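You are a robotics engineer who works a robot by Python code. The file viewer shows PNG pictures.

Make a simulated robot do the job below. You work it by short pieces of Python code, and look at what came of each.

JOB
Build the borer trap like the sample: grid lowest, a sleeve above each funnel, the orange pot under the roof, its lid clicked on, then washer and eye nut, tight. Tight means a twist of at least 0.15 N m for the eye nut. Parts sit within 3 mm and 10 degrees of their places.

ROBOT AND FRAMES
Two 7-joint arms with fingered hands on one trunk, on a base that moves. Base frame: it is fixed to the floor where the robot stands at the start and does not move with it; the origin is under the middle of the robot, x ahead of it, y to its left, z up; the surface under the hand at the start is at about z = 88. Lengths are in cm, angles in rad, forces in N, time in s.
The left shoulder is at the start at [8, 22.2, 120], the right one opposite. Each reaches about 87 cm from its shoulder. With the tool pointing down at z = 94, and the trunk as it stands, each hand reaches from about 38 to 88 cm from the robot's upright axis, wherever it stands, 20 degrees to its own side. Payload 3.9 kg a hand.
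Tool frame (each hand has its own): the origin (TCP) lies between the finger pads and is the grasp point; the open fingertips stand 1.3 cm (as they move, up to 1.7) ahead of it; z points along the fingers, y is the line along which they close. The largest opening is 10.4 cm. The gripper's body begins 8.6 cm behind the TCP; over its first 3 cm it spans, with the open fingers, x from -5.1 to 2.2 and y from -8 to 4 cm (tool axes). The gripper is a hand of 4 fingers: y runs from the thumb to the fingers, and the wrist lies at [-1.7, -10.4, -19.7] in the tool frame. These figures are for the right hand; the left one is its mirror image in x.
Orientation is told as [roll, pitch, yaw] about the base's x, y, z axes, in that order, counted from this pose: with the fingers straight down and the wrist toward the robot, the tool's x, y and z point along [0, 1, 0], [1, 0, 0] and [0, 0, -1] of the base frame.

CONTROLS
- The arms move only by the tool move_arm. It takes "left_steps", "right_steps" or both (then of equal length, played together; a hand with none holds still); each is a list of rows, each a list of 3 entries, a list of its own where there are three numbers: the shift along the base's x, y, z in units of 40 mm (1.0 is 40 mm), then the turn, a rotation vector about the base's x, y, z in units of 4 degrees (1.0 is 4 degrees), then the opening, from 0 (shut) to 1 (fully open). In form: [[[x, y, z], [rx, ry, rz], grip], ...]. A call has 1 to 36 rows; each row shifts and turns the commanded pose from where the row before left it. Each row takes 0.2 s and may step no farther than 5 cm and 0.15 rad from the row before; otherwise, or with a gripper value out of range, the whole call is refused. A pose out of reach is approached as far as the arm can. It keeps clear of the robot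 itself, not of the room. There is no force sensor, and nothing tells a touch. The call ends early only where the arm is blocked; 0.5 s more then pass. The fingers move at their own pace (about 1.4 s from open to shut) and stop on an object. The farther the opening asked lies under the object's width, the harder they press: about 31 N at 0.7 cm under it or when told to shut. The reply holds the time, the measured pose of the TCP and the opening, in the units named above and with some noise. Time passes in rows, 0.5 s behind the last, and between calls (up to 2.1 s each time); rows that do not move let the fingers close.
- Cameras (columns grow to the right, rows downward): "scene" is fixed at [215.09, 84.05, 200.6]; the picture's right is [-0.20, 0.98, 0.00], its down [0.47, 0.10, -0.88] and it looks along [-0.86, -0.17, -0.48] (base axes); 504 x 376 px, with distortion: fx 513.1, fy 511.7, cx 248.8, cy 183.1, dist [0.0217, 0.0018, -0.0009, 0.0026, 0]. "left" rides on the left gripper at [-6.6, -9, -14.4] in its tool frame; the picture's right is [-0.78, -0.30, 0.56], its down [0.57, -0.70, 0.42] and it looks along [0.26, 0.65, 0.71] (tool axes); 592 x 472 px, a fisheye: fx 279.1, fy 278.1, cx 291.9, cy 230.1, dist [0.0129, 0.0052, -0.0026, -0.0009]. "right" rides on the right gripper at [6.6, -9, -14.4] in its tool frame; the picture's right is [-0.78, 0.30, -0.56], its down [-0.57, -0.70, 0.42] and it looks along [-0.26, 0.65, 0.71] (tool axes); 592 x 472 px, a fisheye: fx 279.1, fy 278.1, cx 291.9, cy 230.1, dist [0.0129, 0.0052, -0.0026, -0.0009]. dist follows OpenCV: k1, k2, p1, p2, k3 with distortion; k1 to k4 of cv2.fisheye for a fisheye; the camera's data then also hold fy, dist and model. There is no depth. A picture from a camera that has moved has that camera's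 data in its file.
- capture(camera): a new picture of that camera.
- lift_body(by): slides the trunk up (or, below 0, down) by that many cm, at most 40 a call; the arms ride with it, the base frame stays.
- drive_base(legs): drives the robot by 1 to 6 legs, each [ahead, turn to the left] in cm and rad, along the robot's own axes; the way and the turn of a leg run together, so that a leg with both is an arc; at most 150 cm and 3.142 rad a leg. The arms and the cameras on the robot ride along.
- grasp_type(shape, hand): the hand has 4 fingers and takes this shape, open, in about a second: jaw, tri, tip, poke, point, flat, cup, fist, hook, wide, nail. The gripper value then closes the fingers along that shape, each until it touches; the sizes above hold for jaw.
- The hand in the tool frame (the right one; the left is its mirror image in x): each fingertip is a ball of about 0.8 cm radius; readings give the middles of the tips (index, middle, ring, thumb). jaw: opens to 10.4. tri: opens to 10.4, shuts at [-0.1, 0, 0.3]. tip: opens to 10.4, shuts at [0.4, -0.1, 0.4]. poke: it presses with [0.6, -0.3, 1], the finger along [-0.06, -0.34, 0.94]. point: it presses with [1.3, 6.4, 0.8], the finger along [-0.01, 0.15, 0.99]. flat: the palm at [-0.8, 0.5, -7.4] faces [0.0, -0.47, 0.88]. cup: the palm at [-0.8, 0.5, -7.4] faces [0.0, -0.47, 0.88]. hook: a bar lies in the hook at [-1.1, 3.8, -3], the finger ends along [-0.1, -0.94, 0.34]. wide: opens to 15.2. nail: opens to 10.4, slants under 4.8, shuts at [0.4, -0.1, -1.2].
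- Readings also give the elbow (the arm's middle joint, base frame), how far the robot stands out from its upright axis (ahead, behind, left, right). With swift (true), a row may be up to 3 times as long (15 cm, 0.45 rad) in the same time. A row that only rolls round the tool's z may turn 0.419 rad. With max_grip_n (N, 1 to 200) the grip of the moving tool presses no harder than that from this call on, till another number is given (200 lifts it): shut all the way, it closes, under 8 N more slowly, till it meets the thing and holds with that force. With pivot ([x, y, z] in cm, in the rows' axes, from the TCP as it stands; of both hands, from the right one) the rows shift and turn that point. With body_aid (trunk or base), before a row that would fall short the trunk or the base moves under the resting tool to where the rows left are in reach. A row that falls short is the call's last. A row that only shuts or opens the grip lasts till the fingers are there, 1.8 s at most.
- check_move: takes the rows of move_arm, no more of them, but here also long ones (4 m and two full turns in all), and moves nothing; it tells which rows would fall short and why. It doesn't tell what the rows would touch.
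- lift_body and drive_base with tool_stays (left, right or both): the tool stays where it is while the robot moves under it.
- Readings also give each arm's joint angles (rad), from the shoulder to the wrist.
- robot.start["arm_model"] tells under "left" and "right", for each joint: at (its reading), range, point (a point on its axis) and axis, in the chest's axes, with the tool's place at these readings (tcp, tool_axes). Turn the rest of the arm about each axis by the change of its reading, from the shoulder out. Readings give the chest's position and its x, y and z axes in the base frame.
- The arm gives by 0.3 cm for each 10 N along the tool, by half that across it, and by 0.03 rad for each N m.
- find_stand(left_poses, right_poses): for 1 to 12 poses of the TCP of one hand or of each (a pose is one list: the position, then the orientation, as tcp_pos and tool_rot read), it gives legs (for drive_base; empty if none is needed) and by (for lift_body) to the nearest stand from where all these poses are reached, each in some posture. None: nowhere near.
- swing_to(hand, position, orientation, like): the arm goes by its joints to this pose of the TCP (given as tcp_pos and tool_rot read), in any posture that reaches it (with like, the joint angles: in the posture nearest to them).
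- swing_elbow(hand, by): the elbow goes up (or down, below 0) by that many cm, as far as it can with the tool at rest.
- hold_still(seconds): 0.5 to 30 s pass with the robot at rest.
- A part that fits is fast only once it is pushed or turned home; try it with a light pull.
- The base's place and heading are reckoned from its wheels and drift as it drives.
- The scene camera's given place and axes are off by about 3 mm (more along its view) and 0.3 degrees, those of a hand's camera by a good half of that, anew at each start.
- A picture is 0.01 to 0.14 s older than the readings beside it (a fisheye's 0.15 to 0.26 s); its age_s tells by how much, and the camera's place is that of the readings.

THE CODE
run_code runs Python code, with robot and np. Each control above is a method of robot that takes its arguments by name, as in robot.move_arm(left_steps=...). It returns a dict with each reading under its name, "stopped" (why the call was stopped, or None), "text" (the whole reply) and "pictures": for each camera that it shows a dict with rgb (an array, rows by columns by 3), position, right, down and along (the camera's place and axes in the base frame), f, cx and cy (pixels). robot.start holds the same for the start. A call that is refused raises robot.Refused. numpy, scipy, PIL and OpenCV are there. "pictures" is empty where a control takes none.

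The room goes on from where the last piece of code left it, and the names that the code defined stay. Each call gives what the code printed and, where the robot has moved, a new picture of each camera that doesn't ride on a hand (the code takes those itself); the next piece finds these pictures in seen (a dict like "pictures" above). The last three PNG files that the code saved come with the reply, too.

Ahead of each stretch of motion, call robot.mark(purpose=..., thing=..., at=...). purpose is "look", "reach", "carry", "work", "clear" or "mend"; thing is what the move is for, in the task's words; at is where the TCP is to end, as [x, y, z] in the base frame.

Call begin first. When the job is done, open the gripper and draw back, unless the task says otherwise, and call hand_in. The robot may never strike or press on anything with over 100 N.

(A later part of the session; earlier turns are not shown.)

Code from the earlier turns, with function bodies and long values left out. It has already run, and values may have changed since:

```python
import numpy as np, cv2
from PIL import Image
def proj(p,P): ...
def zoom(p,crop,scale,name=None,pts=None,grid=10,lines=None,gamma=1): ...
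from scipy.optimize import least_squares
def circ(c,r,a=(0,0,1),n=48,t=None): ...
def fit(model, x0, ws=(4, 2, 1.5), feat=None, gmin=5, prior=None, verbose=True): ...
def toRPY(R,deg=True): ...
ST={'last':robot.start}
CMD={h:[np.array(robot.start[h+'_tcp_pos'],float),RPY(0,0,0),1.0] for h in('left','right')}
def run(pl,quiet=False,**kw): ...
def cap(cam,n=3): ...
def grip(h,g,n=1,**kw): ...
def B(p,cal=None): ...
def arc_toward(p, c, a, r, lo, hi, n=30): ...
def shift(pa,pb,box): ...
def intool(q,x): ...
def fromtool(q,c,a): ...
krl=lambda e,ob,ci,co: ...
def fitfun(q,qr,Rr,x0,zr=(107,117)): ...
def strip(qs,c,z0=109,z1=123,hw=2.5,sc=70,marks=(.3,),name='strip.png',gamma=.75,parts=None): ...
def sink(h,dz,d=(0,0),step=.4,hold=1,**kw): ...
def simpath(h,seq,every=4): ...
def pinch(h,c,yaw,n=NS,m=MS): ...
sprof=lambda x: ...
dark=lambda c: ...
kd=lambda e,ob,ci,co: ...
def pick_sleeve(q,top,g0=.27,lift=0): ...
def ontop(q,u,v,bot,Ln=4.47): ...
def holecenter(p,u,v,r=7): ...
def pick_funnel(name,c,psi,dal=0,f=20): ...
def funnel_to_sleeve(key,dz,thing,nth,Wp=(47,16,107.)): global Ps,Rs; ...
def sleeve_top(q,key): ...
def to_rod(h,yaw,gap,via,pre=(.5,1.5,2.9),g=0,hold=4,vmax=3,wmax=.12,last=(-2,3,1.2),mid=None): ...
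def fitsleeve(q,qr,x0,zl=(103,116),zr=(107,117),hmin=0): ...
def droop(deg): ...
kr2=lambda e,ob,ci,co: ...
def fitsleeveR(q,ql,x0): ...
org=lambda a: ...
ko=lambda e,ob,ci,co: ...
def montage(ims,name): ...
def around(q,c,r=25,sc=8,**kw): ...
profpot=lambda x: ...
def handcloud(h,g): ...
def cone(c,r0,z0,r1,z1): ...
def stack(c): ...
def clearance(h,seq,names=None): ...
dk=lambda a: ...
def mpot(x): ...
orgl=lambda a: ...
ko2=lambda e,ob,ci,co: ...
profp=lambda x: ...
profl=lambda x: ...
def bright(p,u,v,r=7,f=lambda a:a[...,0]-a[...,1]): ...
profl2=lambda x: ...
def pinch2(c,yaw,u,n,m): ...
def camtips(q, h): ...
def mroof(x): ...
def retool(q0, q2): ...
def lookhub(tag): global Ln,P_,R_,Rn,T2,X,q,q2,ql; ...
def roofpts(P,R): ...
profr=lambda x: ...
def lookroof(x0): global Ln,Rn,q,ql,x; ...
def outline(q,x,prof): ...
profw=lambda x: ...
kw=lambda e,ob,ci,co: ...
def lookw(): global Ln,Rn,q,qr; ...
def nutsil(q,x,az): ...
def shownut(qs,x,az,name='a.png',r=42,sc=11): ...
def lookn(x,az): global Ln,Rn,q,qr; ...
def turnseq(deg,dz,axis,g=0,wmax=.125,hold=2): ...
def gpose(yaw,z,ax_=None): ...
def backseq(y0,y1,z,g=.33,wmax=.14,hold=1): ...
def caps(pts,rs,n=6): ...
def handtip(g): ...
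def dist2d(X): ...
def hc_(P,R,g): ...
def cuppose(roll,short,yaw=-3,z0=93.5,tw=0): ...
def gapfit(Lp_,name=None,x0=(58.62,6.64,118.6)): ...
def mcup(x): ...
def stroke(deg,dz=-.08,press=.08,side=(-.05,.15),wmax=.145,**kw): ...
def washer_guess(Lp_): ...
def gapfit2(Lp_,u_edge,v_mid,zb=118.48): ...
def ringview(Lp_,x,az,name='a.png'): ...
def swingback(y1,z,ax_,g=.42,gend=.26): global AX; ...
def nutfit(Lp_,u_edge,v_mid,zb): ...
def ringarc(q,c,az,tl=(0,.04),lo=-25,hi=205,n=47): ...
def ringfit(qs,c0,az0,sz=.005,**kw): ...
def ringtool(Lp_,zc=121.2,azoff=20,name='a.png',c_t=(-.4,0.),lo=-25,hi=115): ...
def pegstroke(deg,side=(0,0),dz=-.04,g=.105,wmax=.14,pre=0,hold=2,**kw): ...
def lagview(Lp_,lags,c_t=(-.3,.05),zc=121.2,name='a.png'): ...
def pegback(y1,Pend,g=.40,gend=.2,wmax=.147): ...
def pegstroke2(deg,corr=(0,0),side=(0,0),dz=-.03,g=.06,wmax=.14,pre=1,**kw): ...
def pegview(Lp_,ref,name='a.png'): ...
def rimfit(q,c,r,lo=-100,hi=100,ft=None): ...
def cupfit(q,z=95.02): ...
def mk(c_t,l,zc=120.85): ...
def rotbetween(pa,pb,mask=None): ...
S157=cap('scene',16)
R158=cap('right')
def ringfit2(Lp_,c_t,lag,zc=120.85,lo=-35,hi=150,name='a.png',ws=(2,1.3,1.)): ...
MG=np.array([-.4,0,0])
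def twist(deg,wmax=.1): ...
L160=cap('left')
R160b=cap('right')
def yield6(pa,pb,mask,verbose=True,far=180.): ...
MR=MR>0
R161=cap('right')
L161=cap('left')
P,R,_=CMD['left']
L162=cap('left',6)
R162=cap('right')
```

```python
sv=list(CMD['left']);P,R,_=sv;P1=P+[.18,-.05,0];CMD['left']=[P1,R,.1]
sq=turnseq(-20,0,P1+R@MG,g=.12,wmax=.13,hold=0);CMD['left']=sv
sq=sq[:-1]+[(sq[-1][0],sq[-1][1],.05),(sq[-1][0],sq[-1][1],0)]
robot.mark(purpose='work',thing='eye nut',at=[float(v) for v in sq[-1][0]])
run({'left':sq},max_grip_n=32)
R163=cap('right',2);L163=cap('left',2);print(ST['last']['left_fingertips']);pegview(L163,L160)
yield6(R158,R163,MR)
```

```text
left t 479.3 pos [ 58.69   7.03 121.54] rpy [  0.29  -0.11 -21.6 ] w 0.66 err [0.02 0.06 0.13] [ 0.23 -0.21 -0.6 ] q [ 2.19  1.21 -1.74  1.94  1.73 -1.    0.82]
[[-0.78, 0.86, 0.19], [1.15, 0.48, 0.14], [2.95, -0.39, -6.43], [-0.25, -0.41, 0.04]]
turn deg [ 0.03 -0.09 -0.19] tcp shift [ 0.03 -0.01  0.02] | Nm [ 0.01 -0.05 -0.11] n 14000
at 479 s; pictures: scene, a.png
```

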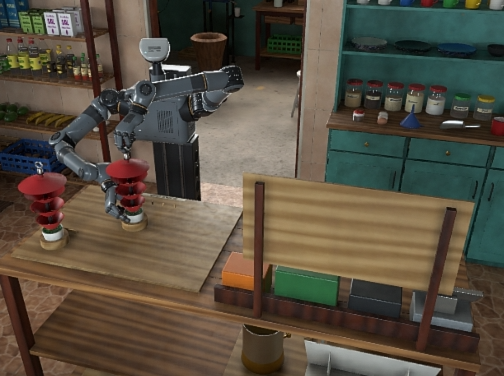

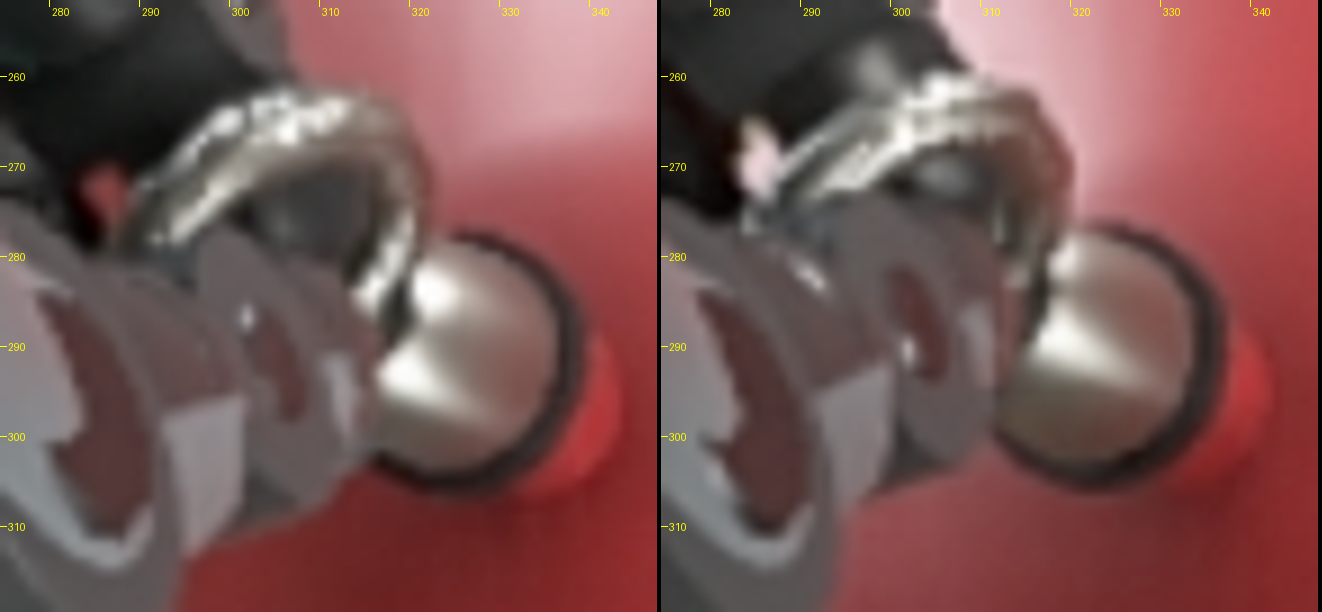

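```python
twist(-16,wmax=.145)
R164=cap('right',2);L164=cap('left',2);print(ST['last']['left_fingertips']);pegview(L164,L163)
yield6(R158,R164,MR)
print({k:shift(R158,R164,b).round(2) for k,b in dict(gridb=(235,298,290,318),gridr=(285,258,312,290),gridl=(222,268,245,290),gridt=(258,232,285,262)).items()})
```

```text
left t 480.4 pos [ 58.73   7.06 121.6 ] rpy [  0.4   -0.74 -37.76] w 0.28 err [-0.04  0.14  0.19] [-0.13 -0.84 -0.76] q [ 2.1   1.23 -1.64  1.88  1.88 -0.95  0.43]
[[-0.63, 0.76, 0.34], [1.02, 0.18, 0.05], [2.95, -0.39, -6.43], [-0.45, -0.16, 0.02]]
turn deg [ 0.02 -0.11 -0.21] tcp shift [ 0.04 -0.02  0.05] | Nm [ 0.01 -0.07 -0.12] n 14000
{'gridb': array([-3.49, -0.95]), 'gridr': array([-2.02,  1.05]), 'gridl': array([-1.99, -2.18]), 'gridt': array([ 0.04, -0.2 ])}
at 480 s; pictures: scene, a.png
```

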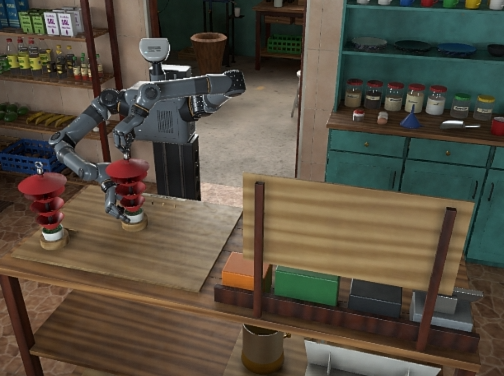

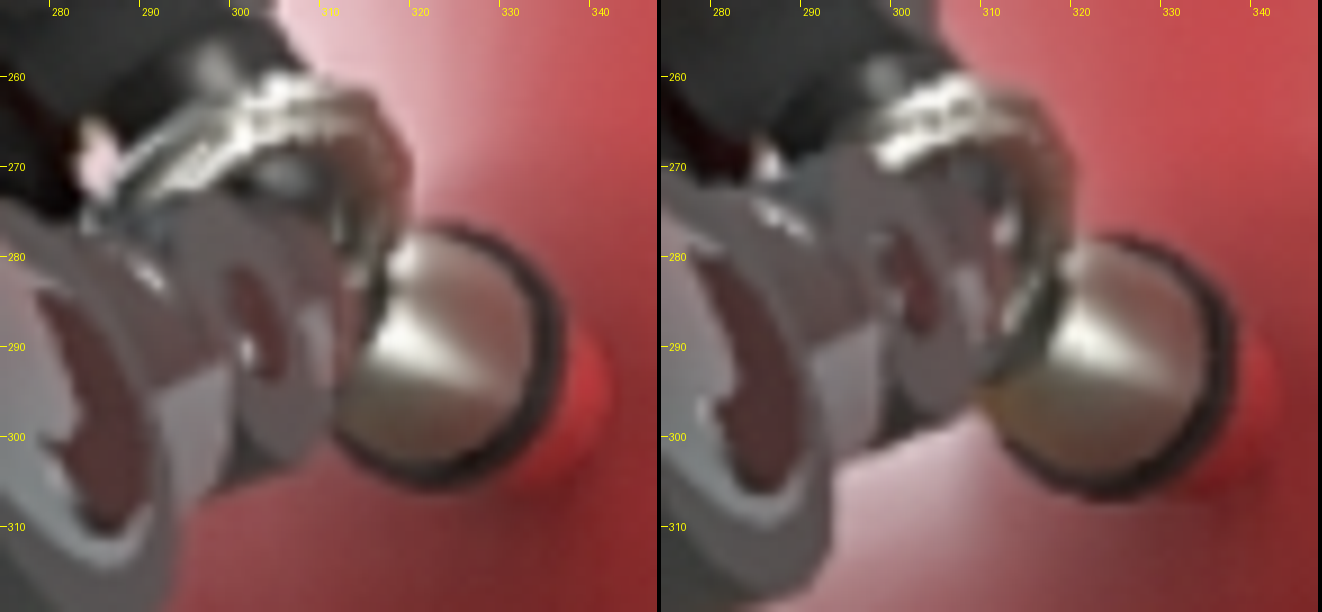

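```python
GB=dict(gridb=(235,298,290,318),gridr=(285,258,312,290),gridl=(222,268,245,290),gridt=(258,232,285,262))
twist(-26,wmax=.13)
R165=cap('right',2);L165=cap('left',2);print(ST['last']['left_fingertips']);pegview(L165,L164)
yield6(R158,R165,MR)
print({k:shift(R164,R165,b).round(2) for k,b in GB.items()})
montage([zoom(B(k),(190,190,350,370),4,gamma=.7) for k in (R164,R165)],'b.png')
```

```text
left t 482.2 pos [ 58.95   6.8  121.41] rpy [ -0.06   0.29 -63.6 ] w 0.0 err [ 0.07  0.02 -0.  ] [ 0.23  0.18 -0.6 ] q [ 1.95  1.16 -1.46  1.66  2.2  -1.07 -0.22]
[[-0.74, 1.45, 0.64], [1.03, -0.9, -0.33], [2.96, -0.72, -5.68], [-0.92, 0.35, -0.07]]
turn deg [ 0.01 -0.05 -0.22] tcp shift [ 0.02 -0.06  0.  ] | Nm [ 0.01 -0.03 -0.13] n 14000
{'gridb': array([1.38, 1.29]), 'gridr': array([1.77, 1.02]), 'gridl': array([-0.98,  0.07]), 'gridt': array([1.61, 0.79])}
at 482 s; pictures: scene, a.png, b.png
```

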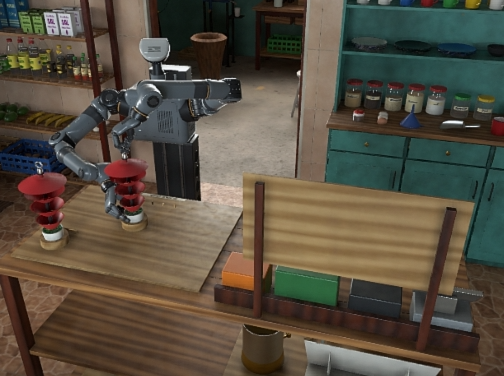

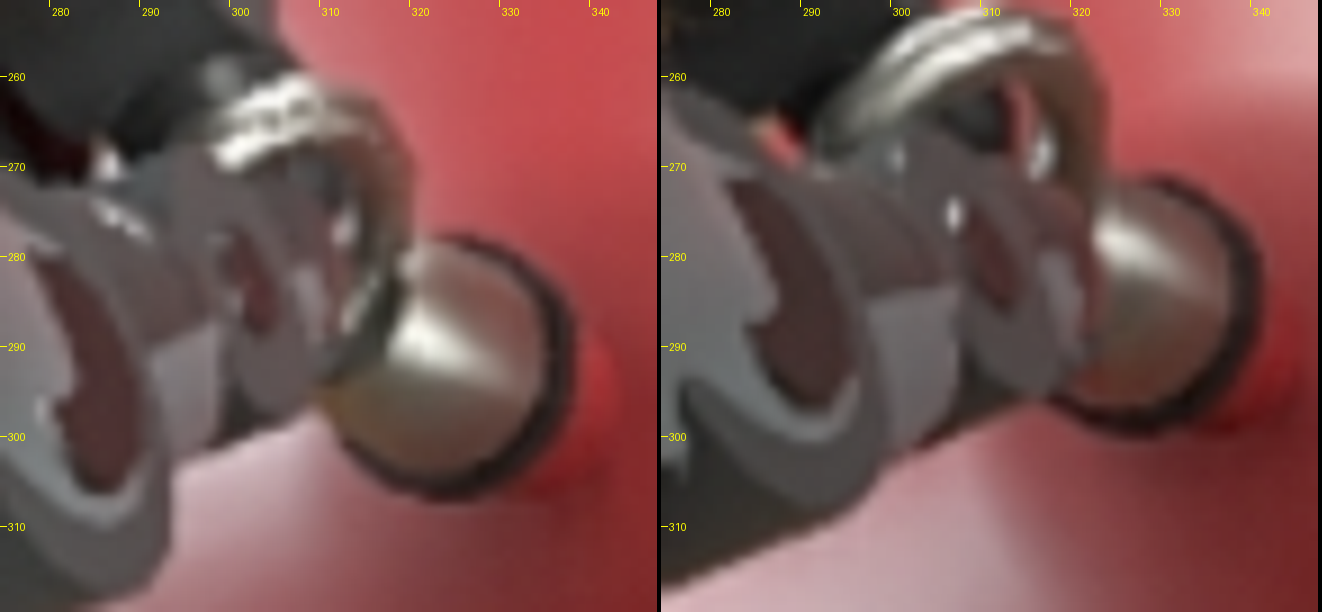

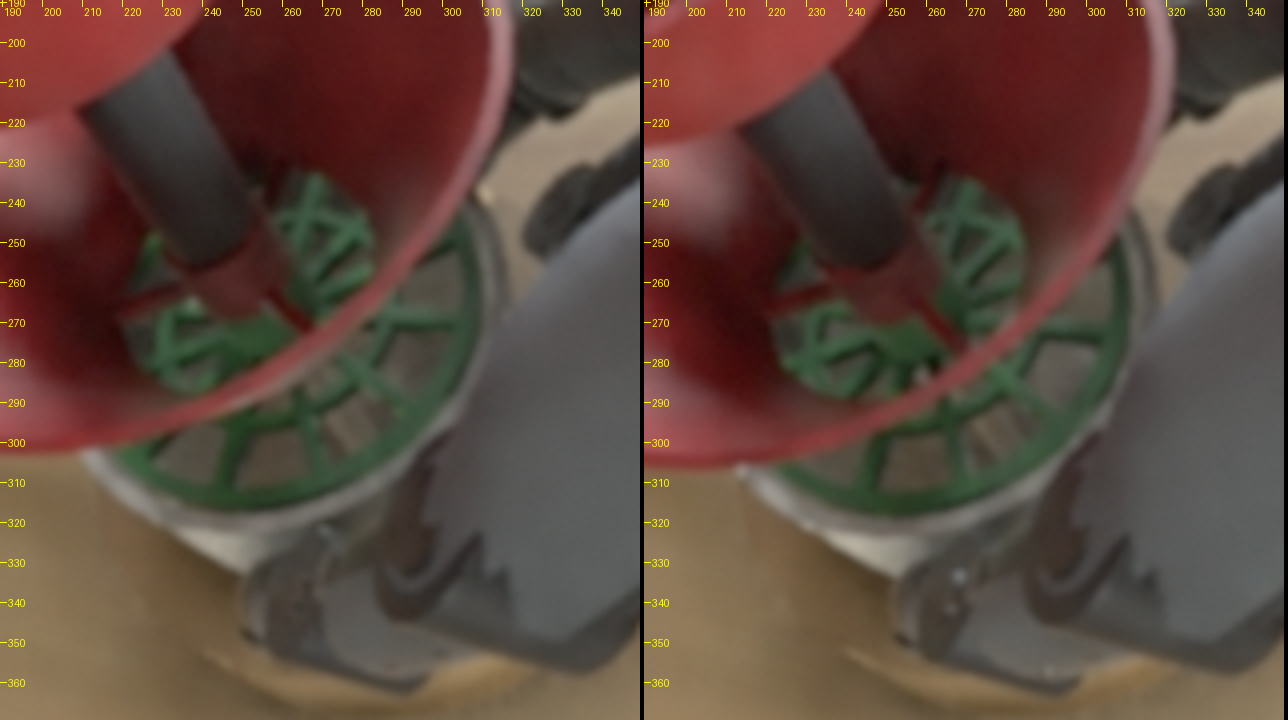

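```python
L165b=cap('left',6)
P,R,_=CMD['left'];robot.mark(purpose='work',thing='eye nut',at=[float(v) for v in P])
grip('left',.24)
L166=cap('left',6);R166=cap('right');print(ST['last']['left_fingertips']);pegview(L166,L165)
yield6(R158,R166,MR)
print({k:shift(R158,R166,b).round(2) for k,b in GB.items()})
Image.fromarray(L166['rgb']).resize((1184,944),Image.BICUBIC).save('b.png')
```

```text
left t 484.0 pos [ 58.98   6.63 121.62] rpy [ -0.11   0.17 -63.71] w 2.15 err [ 0.1  -0.15  0.21] [ 0.1   0.18 -0.71] q [ 1.95  1.16 -1.46  1.65  2.2  -1.08 -0.23]
[[-0.88, 2.03, 0.41], [1.09, 1.97, 0.43], [2.97, -0.67, -5.42], [0.09, -2.06, 0.27]]
turn deg [-0.04 -0.02  0.  ] tcp shift [ 0.01 -0.03 -0.05] | Nm [-0.02 -0.01  0.  ] n 14000
{'gridb': array([-2.7 , -0.07]), 'gridr': array([-2.01,  1.81]), 'gridl': array([-3.71, -1.64]), 'gridt': array([0.47, 0.57])}
at 484 s; pictures: scene, a.png, b.png
```

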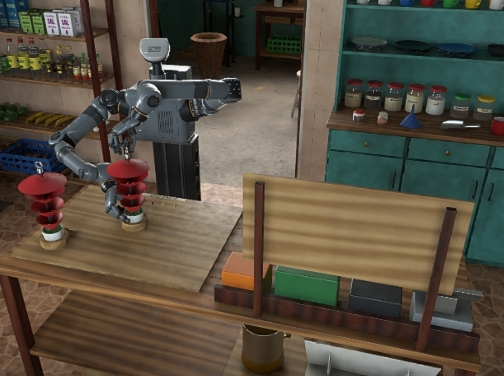

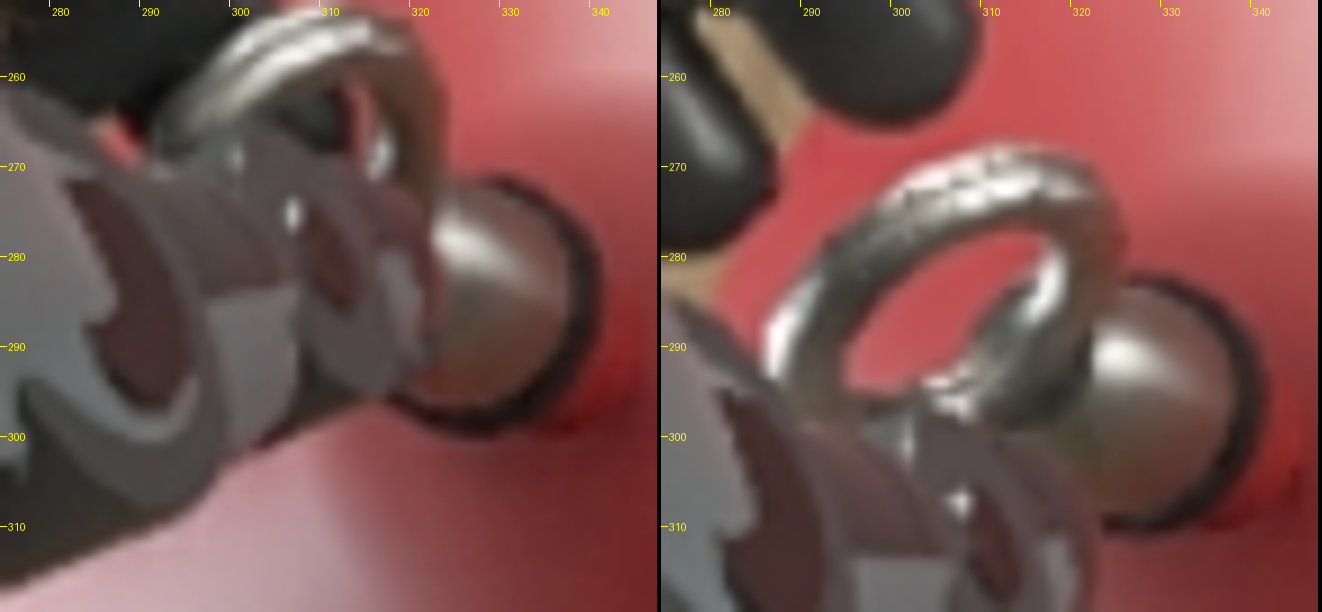

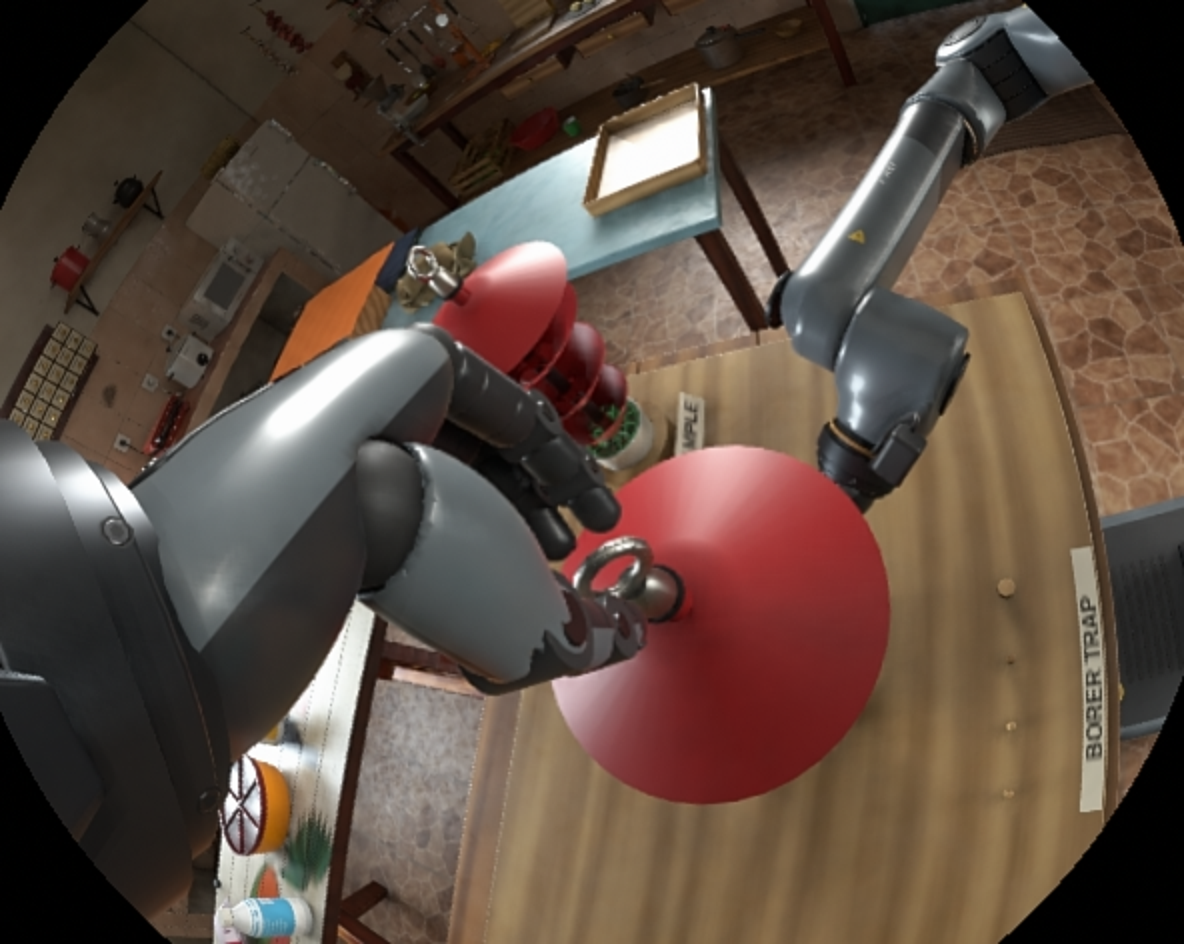

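```python
x166,i1=ringfit2(L166,(-.5,-.05),13,lo=-30,hi=180,zc=120.85,name=None)
x165,i2=ringfit2(L165b,(-.85,.7),25,lo=-40,hi=70,zc=120.85,name=None)
montage([i1,i2],'a.png')
def leftmask(p):
    M=np.zeros((472,592),np.uint8);cv2.circle(M,(292,230),320,1,-1)
    cv2.fillPoly(M,[np.array([(0,200),(70,225),(200,150),(260,180),(320,250),(330,340),(250,360),(180,320),(110,400),(110,472),(0,472)])],0)
    cv2.circle(M,(360,312),100,0,-1);return M
M=leftmask(L166);cv2.fillPoly(M,[np.array([(375,170),(380,130),(460,0),(560,0),(560,50),(495,90),(490,200),(440,270),(400,240)])],0);cv2.circle(M,(260,170),65,0,-1)
ML=M>0
yield6(L166,L165b,ML,far=160.)
M=leftmask(L162);ML2=M>0
yield6(L162,L161,ML2,far=160.)
xg,ig=gapfit2(L166,341.5,296,zb=117.95);ig.save('b.png')
```

```text
n 75 med res 0.21
ring [ 58.49   6.6  -48.93] tool [-0.45 -0.09  0.74] lag 14.8
   n 52 med res 0.23
ring [ 58.37   5.81 -29.63] tool [-0.93  0.66  0.58] lag 34.0
turn deg [ 0.14 -0.21  0.13] tcp shift [-0.01  0.04  0.  ] | Nm [ 0.08 -0.12  0.07] n 14000
turn deg [ 0.05 -0.02 -0.06] tcp shift [0.04 0.07 0.01] | Nm [ 0.03 -0.01 -0.03] n 14000
axis [58.42  6.65] nut bottom 117.914 gap -0.216
at 484 s; pictures: a.png, b.png
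```

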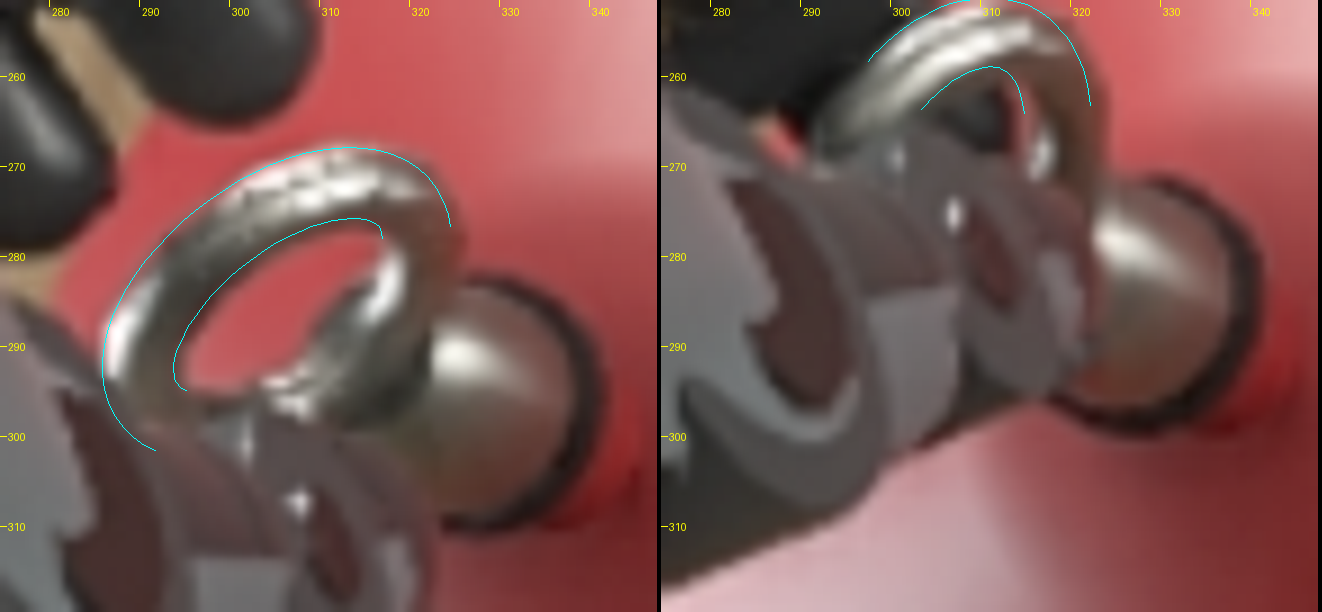

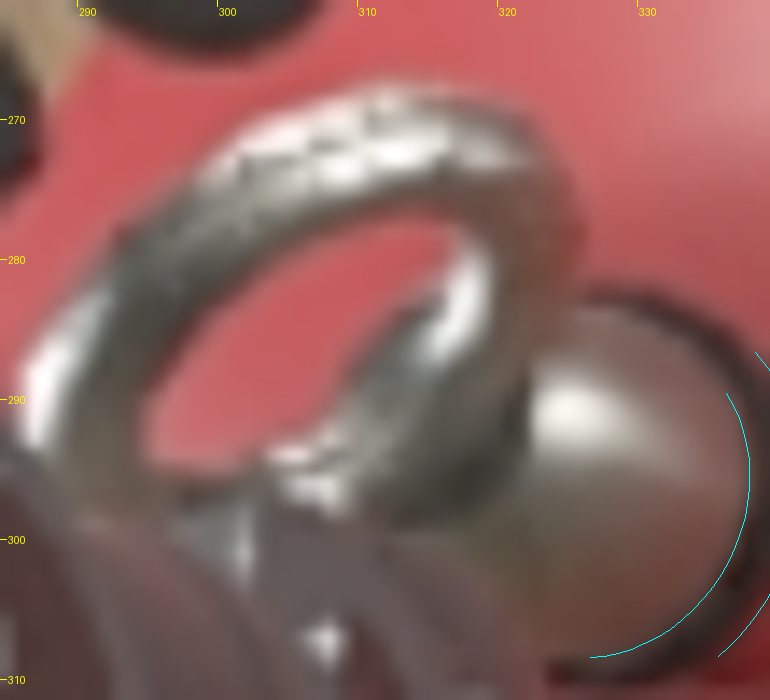

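```python
def bandfit(Lp_,ue,vm):
    q=B(Lp_)
    x=least_squares(lambda c:(lambda u:np.r_[u[:,0].max()-ue,u[np.argmax(u[:,0]),1]-vm])(proj(q,circ(np.r_[c,117.78],1.1,n=720))),[58.7,6.9],diff_step=1e-3).x
    R=q['R']
    def model(x):
        cn=np.r_[x[0],x[1],118.13];cw=np.r_[x[2],x[3],117.78]
        return [(q,arc_toward(q,cn,(0,0,1),.87,-50,85,30)),(q,arc_toward(q,cw,(0,0,1),1.1,-40,90,30))]
    xx=fit(model,np.r_[x,x],ws=(1.8,1.2,1.),verbose=False)
    d=xx[2:]-xx[:2];v=q['position'][:2]-xx[:2];v/=np.linalg.norm(v)
    return d,d@v,around(q,np.r_[xx[:2],118.],16,8,lines=[m[1] for m in model(xx)],gamma=.6,grid=0)
items=[('L137',340.7,294,1260),('L141',338.5,297,1440),('L145',337.3,299,1620),('L153',338.7,298,1820),('L165b',341.2,286,1970),('L166',341.7,296,1990),
('L136',340.7,295,1200),('L140',339.3,297,1380),('L144',337.5,298,1560),('L148',335.7,300,1730),('L156',337.3,299,1895),('L162',339.8,292,1935)]
ims=[]
for n,ue,vm,tot in items:
    d,dv,im=bandfit(globals()[n],ue,vm);print(n,tot,'yaw',round(toRPY(B(globals()[n])['R'])[2]),d.round(3),'toward cam',round(dv,3));ims.append(im)
out=Image.new('RGB',(260*6,260*2))
for i,im in enumerate(ims):out.paste(im,(260*(i%6),260*(i//6)))
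out.save('a.png')
q=B(L166);q2=B(L162)
montage([around(q,[75.85,-17.6,119.5],22,14,gamma=.7),around(B(L164),[75.85,-17.6,119.5],22,14,gamma=.7)],'b.png')
```

```text
L137 1260 yaw -65 [-0.01  0.08] toward cam 0.053
L141 1440 yaw -63 [0.01 0.08] toward cam 0.024
L145 1620 yaw -63 [0.04 0.06] toward cam -0.01
L153 1820 yaw -81 [0.07 0.04] toward cam -0.017
L165b 1970 yaw -64 [ 0.11 -0.04] toward cam -0.116
L166 1990 yaw -64 [ 0.1  -0.06] toward cam -0.12
L136 1200 yaw -7 [-0.03  0.05] toward cam 0.003
L140 1380 yaw -3 [-0.    0.07] toward cam -0.039
L144 1560 yaw -2 [0.02 0.09] toward cam -0.062
L148 1730 yaw 6 [0.01 0.09] toward cam -0.071
L156 1895 yaw 14 [0.05 0.11] toward cam -0.116
L162 1935 yaw -2 [0.08 0.07] toward cam -0.106
at 484 s; pictures: a.png, b.png
```

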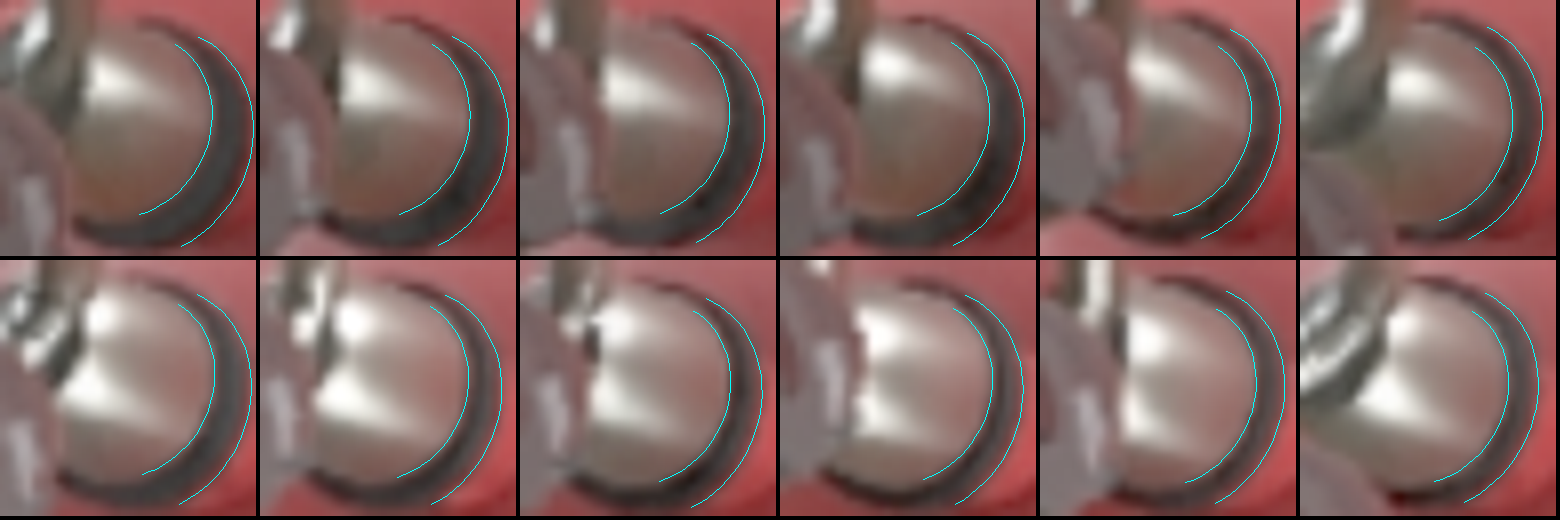

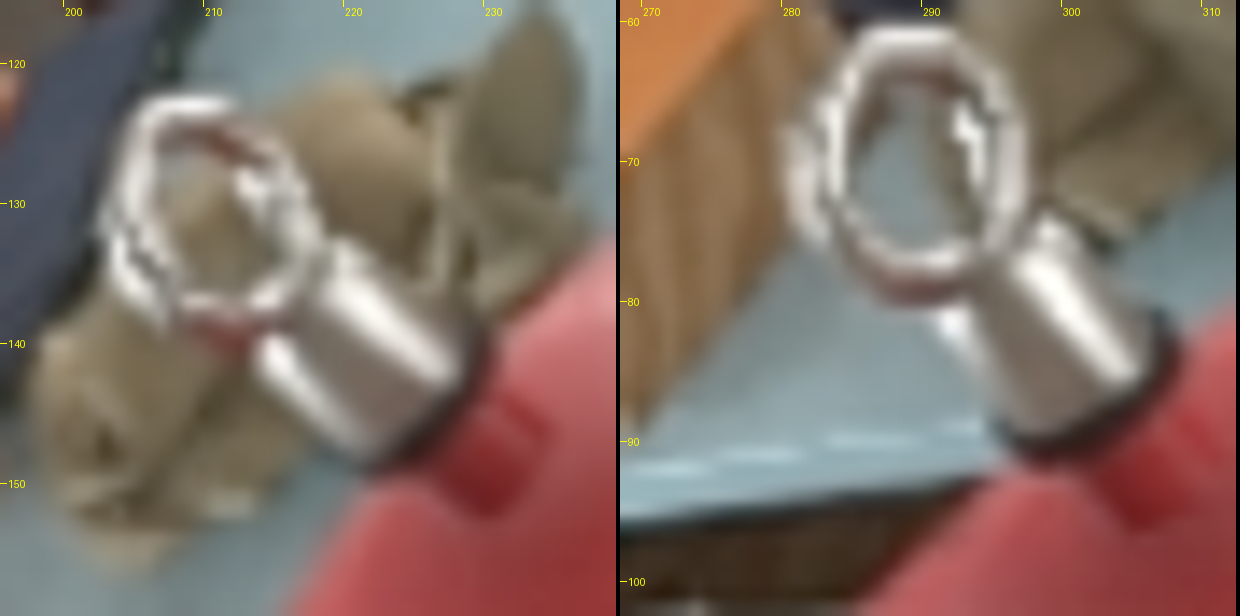

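```python
P,R,_=CMD['left'];robot.mark(purpose='reach',thing='eye nut',at=[float(v) for v in P])
r=robot.grasp_type(shape='tip',hand='left');ST['last']=r;CMD['left'][2]=1.
sv=list(CMD['left']);P1=P+R@np.array([-.03,-.05,0]);CMD['left']=[P1,R,1.]
sq=turnseq(-17,0,P1+R@MG,g=.16,wmax=.065,hold=0);CMD['left']=sv
run({'left':sq})
L167=cap('left');print(ST['last']['left_fingertips'],len(sq));x167,_=ringfit2(L167,(-.42,-.03),32,lo=-35,hi=110)
```

```text
left t 486.8 pos [ 58.97   6.64 121.61] rpy [ -0.17   0.06 -81.02] w 2.15 err [ 0.1  -0.06  0.2 ] [ 0.03  0.18 -1.02] q [ 1.88  1.07 -1.37  1.48  2.34 -1.24 -0.59]
[[-0.9, 1.01, 0.16], [1.04, -0.37, -4.58], [3.05, -0.73, -5.45], [-0.05, -1.97, 0.22]] 7
   n 41 med res 0.22
ring [ 58.39   6.72 -52.29] tool [-0.55 -0.07  0.74] lag 28.7
at 487 s; pictures: scene, a.png
```

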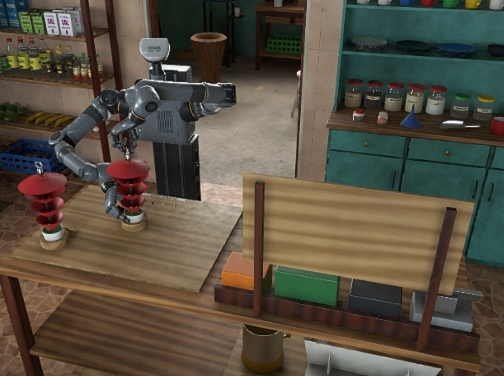

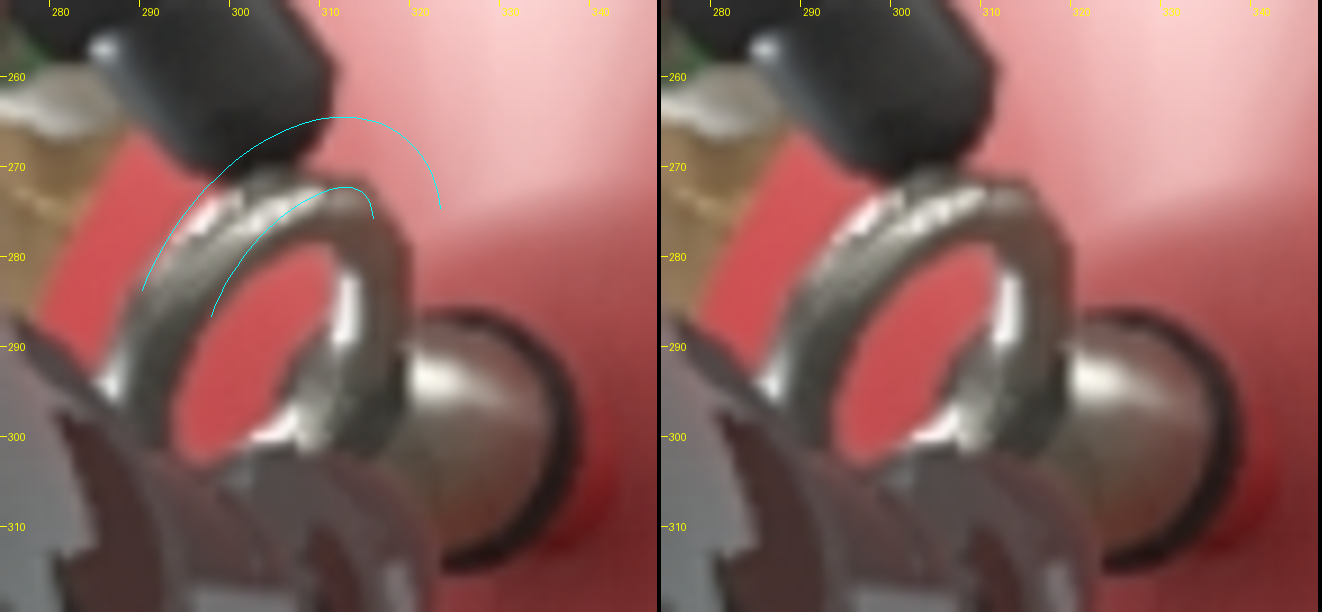

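```python
P,R,_=CMD['left'];sq=[(P,R,0)]*2+turnseq(-18,0,P+R@MG,g=0,wmax=.09,hold=0)
robot.mark(purpose='work',thing='eye nut',at=[float(v) for v in sq[-1][0]])
run({'left':sq},max_grip_n=32)
R168=cap('right',2);L168=cap('left',2);print(ST['last']['left_fingertips']);pegview(L168,L167)
yield6(R166,R168,MR)
print({k:shift(R166,R168,b).round(2) for k,b in GB.items()})
montage([zoom(B(k),(190,190,350,370),4,gamma=.7) for k in (R166,R168)],'b.png')
```

```text
left t 489.5 pos [ 59.1    6.59 121.6 ] rpy [  0.46   0.29 -98.49] w 0.01 err [0.23 0.01 0.19] [ 0.22 -0.49 -0.49] q [ 1.83  0.96 -1.27  1.29  2.4  -1.46 -0.89]
[[-0.83, 1.08, 0.61], [1.11, -0.44, -4.87], [3.04, -0.72, -5.63], [0.37, -0.41, 0.19]]
turn deg [ 0.05 -0.21 -0.27] tcp shift [ 0.03 -0.03  0.08] | Nm [ 0.03 -0.12 -0.15] n 14000
{'gridb': array([-1.15, -0.29]), 'gridr': array([-2.43,  4.58]), 'gridl': array([-1.78, -4.33]), 'gridt': array([2.12, 0.66])}
at 489 s; pictures: scene, a.png, b.png
```

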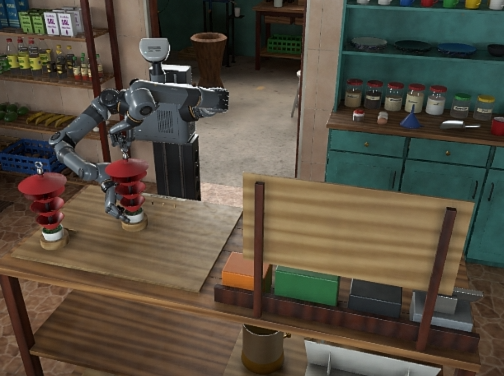

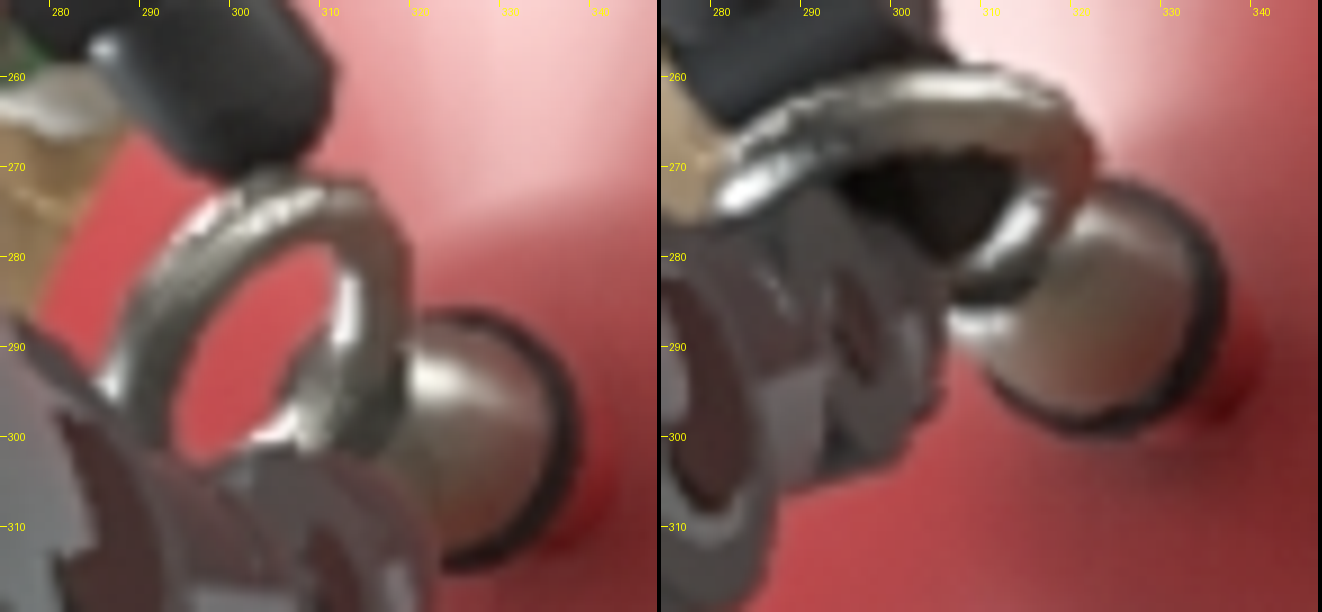

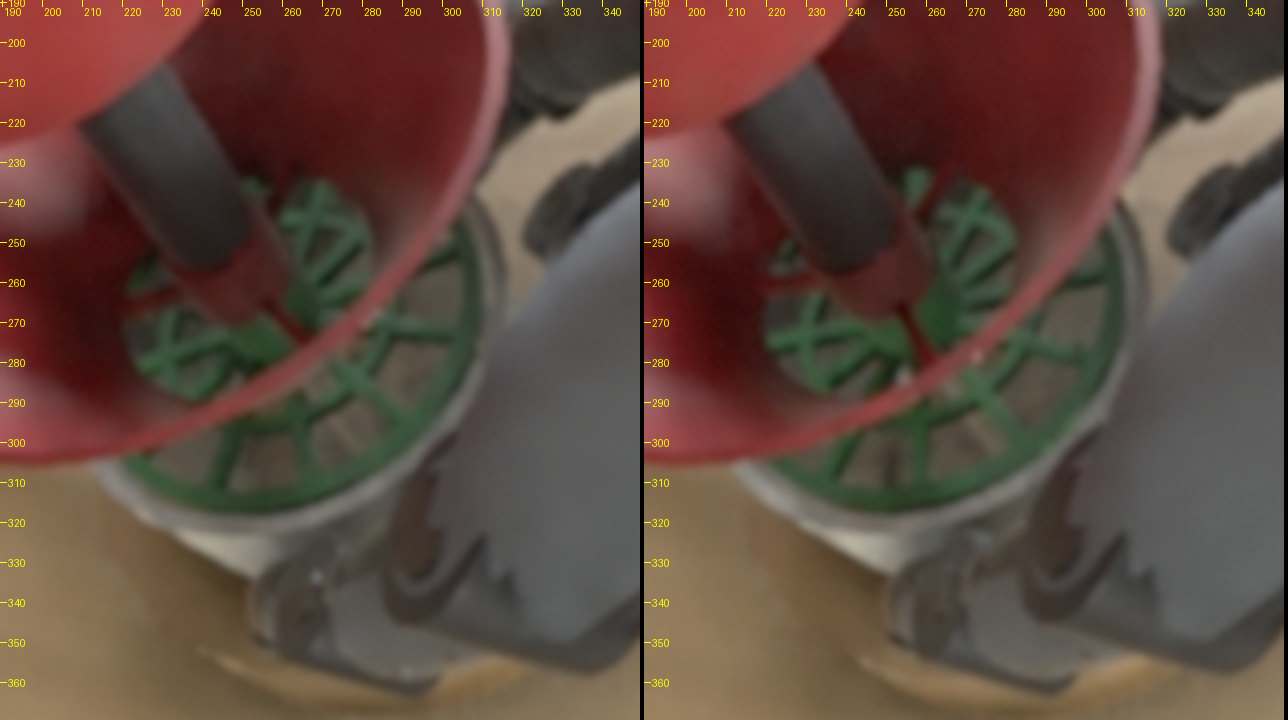

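```python
robot.mark(purpose='work',thing='cup of the borer trap',at=[float(v) for v in CMD['right'][0]])
grip('right',0,max_grip_n=26)
R169=cap('right',2);L169=cap('left',2);print(ST['last']['left_fingertips'],ST['last']['right_fingertips']);yield6(R166,R169,MR)
twist(-20,wmax=.1)
R170=cap('right',2);L170=cap('left',2);print(ST['last']['left_fingertips'],ST['last']['right_fingertips']);pegview(L170,L169)
yield6(R166,R170,MR)
montage([zoom(B(k),(190,190,350,370),3,gamma=.7) for k in (R168,R169,R170)],'b.png')
```

```text
right t 490.9 pos [58.58  5.34 93.31] rpy [51.85  5.73 -8.31] w 6.1 err [ 0.   -0.29  0.06] [ 0.09  0.21 -0.99] q [ 0.75  0.78 -0.85  1.71 -2.33  0.66 -1.62]
[[-0.68, 0.01, 0.21], [1.08, -0.23, -5.67], [3.0, -0.6, -6.37], [0.52, 0.01, -0.06]] [[1.05, 3.59, 0.35], [-1.07, -0.21, -5.74], [-2.92, -0.43, -6.42], [0.26, -4.09, 0.27]]
turn deg [ 0.07 -0.07 -1.21] tcp shift [ 0.07 -0.17  0.08] | Nm [ 0.04 -0.04 -0.71] n 14000
left t 492.7 pos [ 59.     6.34 121.66] rpy [   0.52   -0.11 -118.54] w 0.01 err [ 0.17 -0.1   0.25] [-0.35 -0.4  -0.54] q [ 1.82  0.79 -1.21  1.04  2.43 -1.72 -1.22]
[[-0.67, -1.18, -0.33], [1.05, 0.05, -5.77], [3.05, -0.54, -6.52], [1.27, -0.12, -0.05]] [[0.86, 1.88, 0.29], [-1.07, -0.3, -5.19], [-3.1, -0.64, -5.95], [0.04, -2.23, 0.21]]
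turn deg [-0.33  0.09 -0.57] tcp shift [ 0.36 -0.56 -0.13] | Nm [-0.19  0.05 -0.33] n 14000
at 493 s; pictures: scene, a.png, b.png
```

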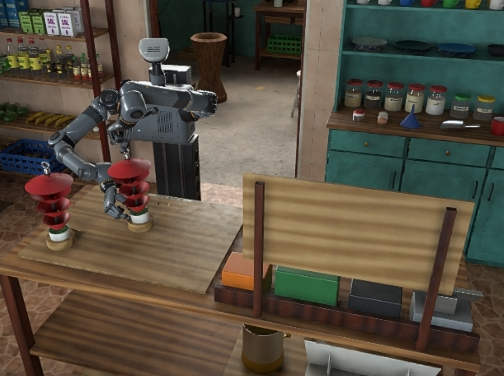

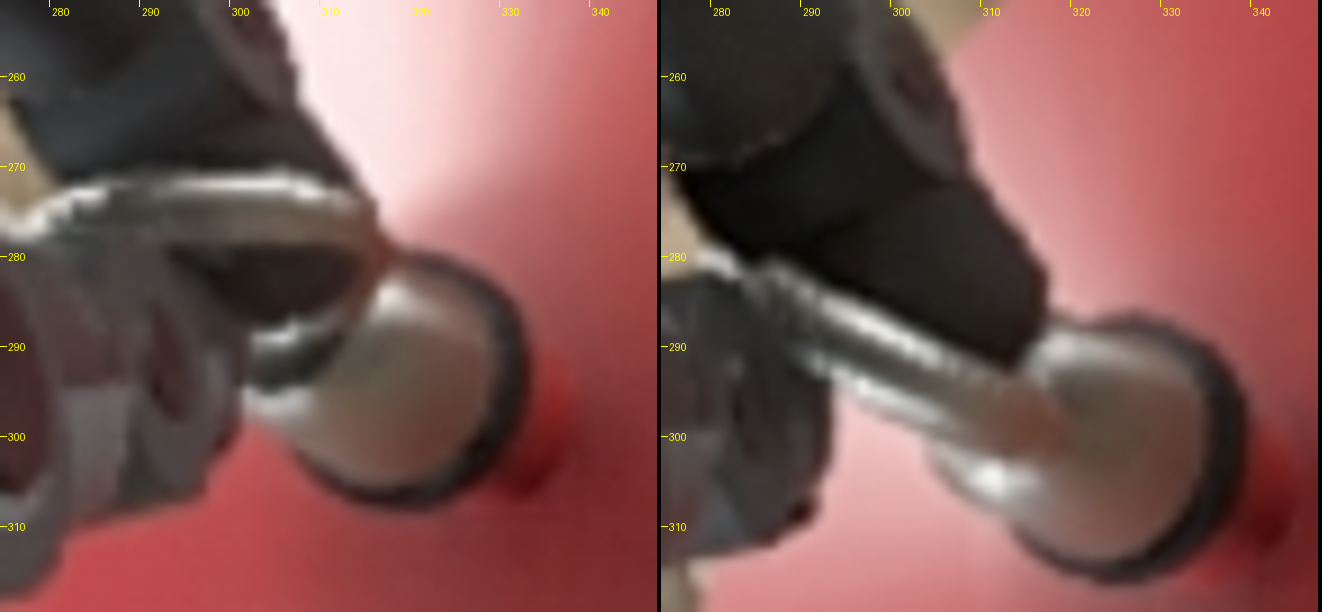

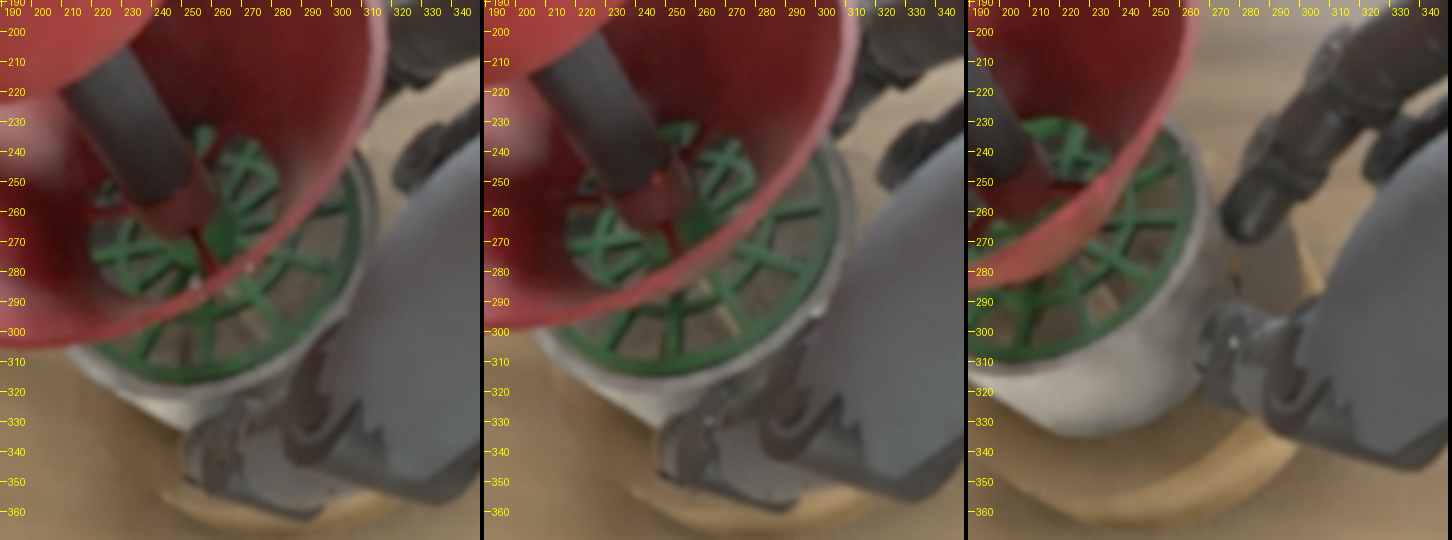

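```python
S170=cap('scene',10)
montage([zoom(B(k),(0,120,260,310),3,gamma=.8) for k in (S157,S170)],'a.png')
montage([zoom(B(k),(95,135,175,240),7,gamma=.8) for k in (S157,S170)],'b.png')
out=Image.new('RGB',(1184*1,472*1));out.paste(Image.fromarray(L170['rgb']),(0,0));out.paste(Image.fromarray(R170['rgb']),(592,0));out.resize((1776,708),Image.BICUBIC).save('c.png')
print(ST['last']['text'])
```

```text
clock: 492.7
left_tcp_pos: [59.0, 6.34, 121.66]
left_tool_rot: [0.009, -0.002, -2.069]
left_gripper_width: 0.01
left_shape: tip
left_fingertips: [[-0.67, -1.18, -0.33], [1.05, 0.05, -5.77], [3.05, -0.54, -6.52], [1.27, -0.12, -0.05]]
left_joint angles: [1.819, 0.794, -1.208, 1.044, 2.431, -1.723, -1.216]
left_elbow: [34.89, 30.1, 132.54]
right_tcp_pos: [58.69, 5.08, 93.19]
right_tool_rot: [0.9, 0.1, -0.132]
right_gripper_width: 3.04
right_shape: tip
right_fingertips: [[0.86, 1.88, 0.29], [-1.07, -0.3, -5.19], [-3.1, -0.64, -5.95], [0.04, -2.23, 0.21]]
right_joint angles: [0.757, 0.787, -0.86, 1.702, -2.299, 0.653, -1.649]
right_elbow: [28.38, -38.53, 106.74]
left joints allow a turn about the tool's z of: [0.349, -4.014]
trunk travel left (down, up): [-65.0, 29.0]
robot x, y, heading: [0.36, -0.02, -0.003]
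stands out: [70.8, 23.5, 36.8, 46.3]
chest position: [0.11, -0.09, 119.66]
chest axes: [[1.0, 0.0005, -0.0008], [-0.0005, 1.0, 0.001], [0.0008, -0.001, 1.0]]
at 493 s; pictures: a.png, b.png, c.png
```

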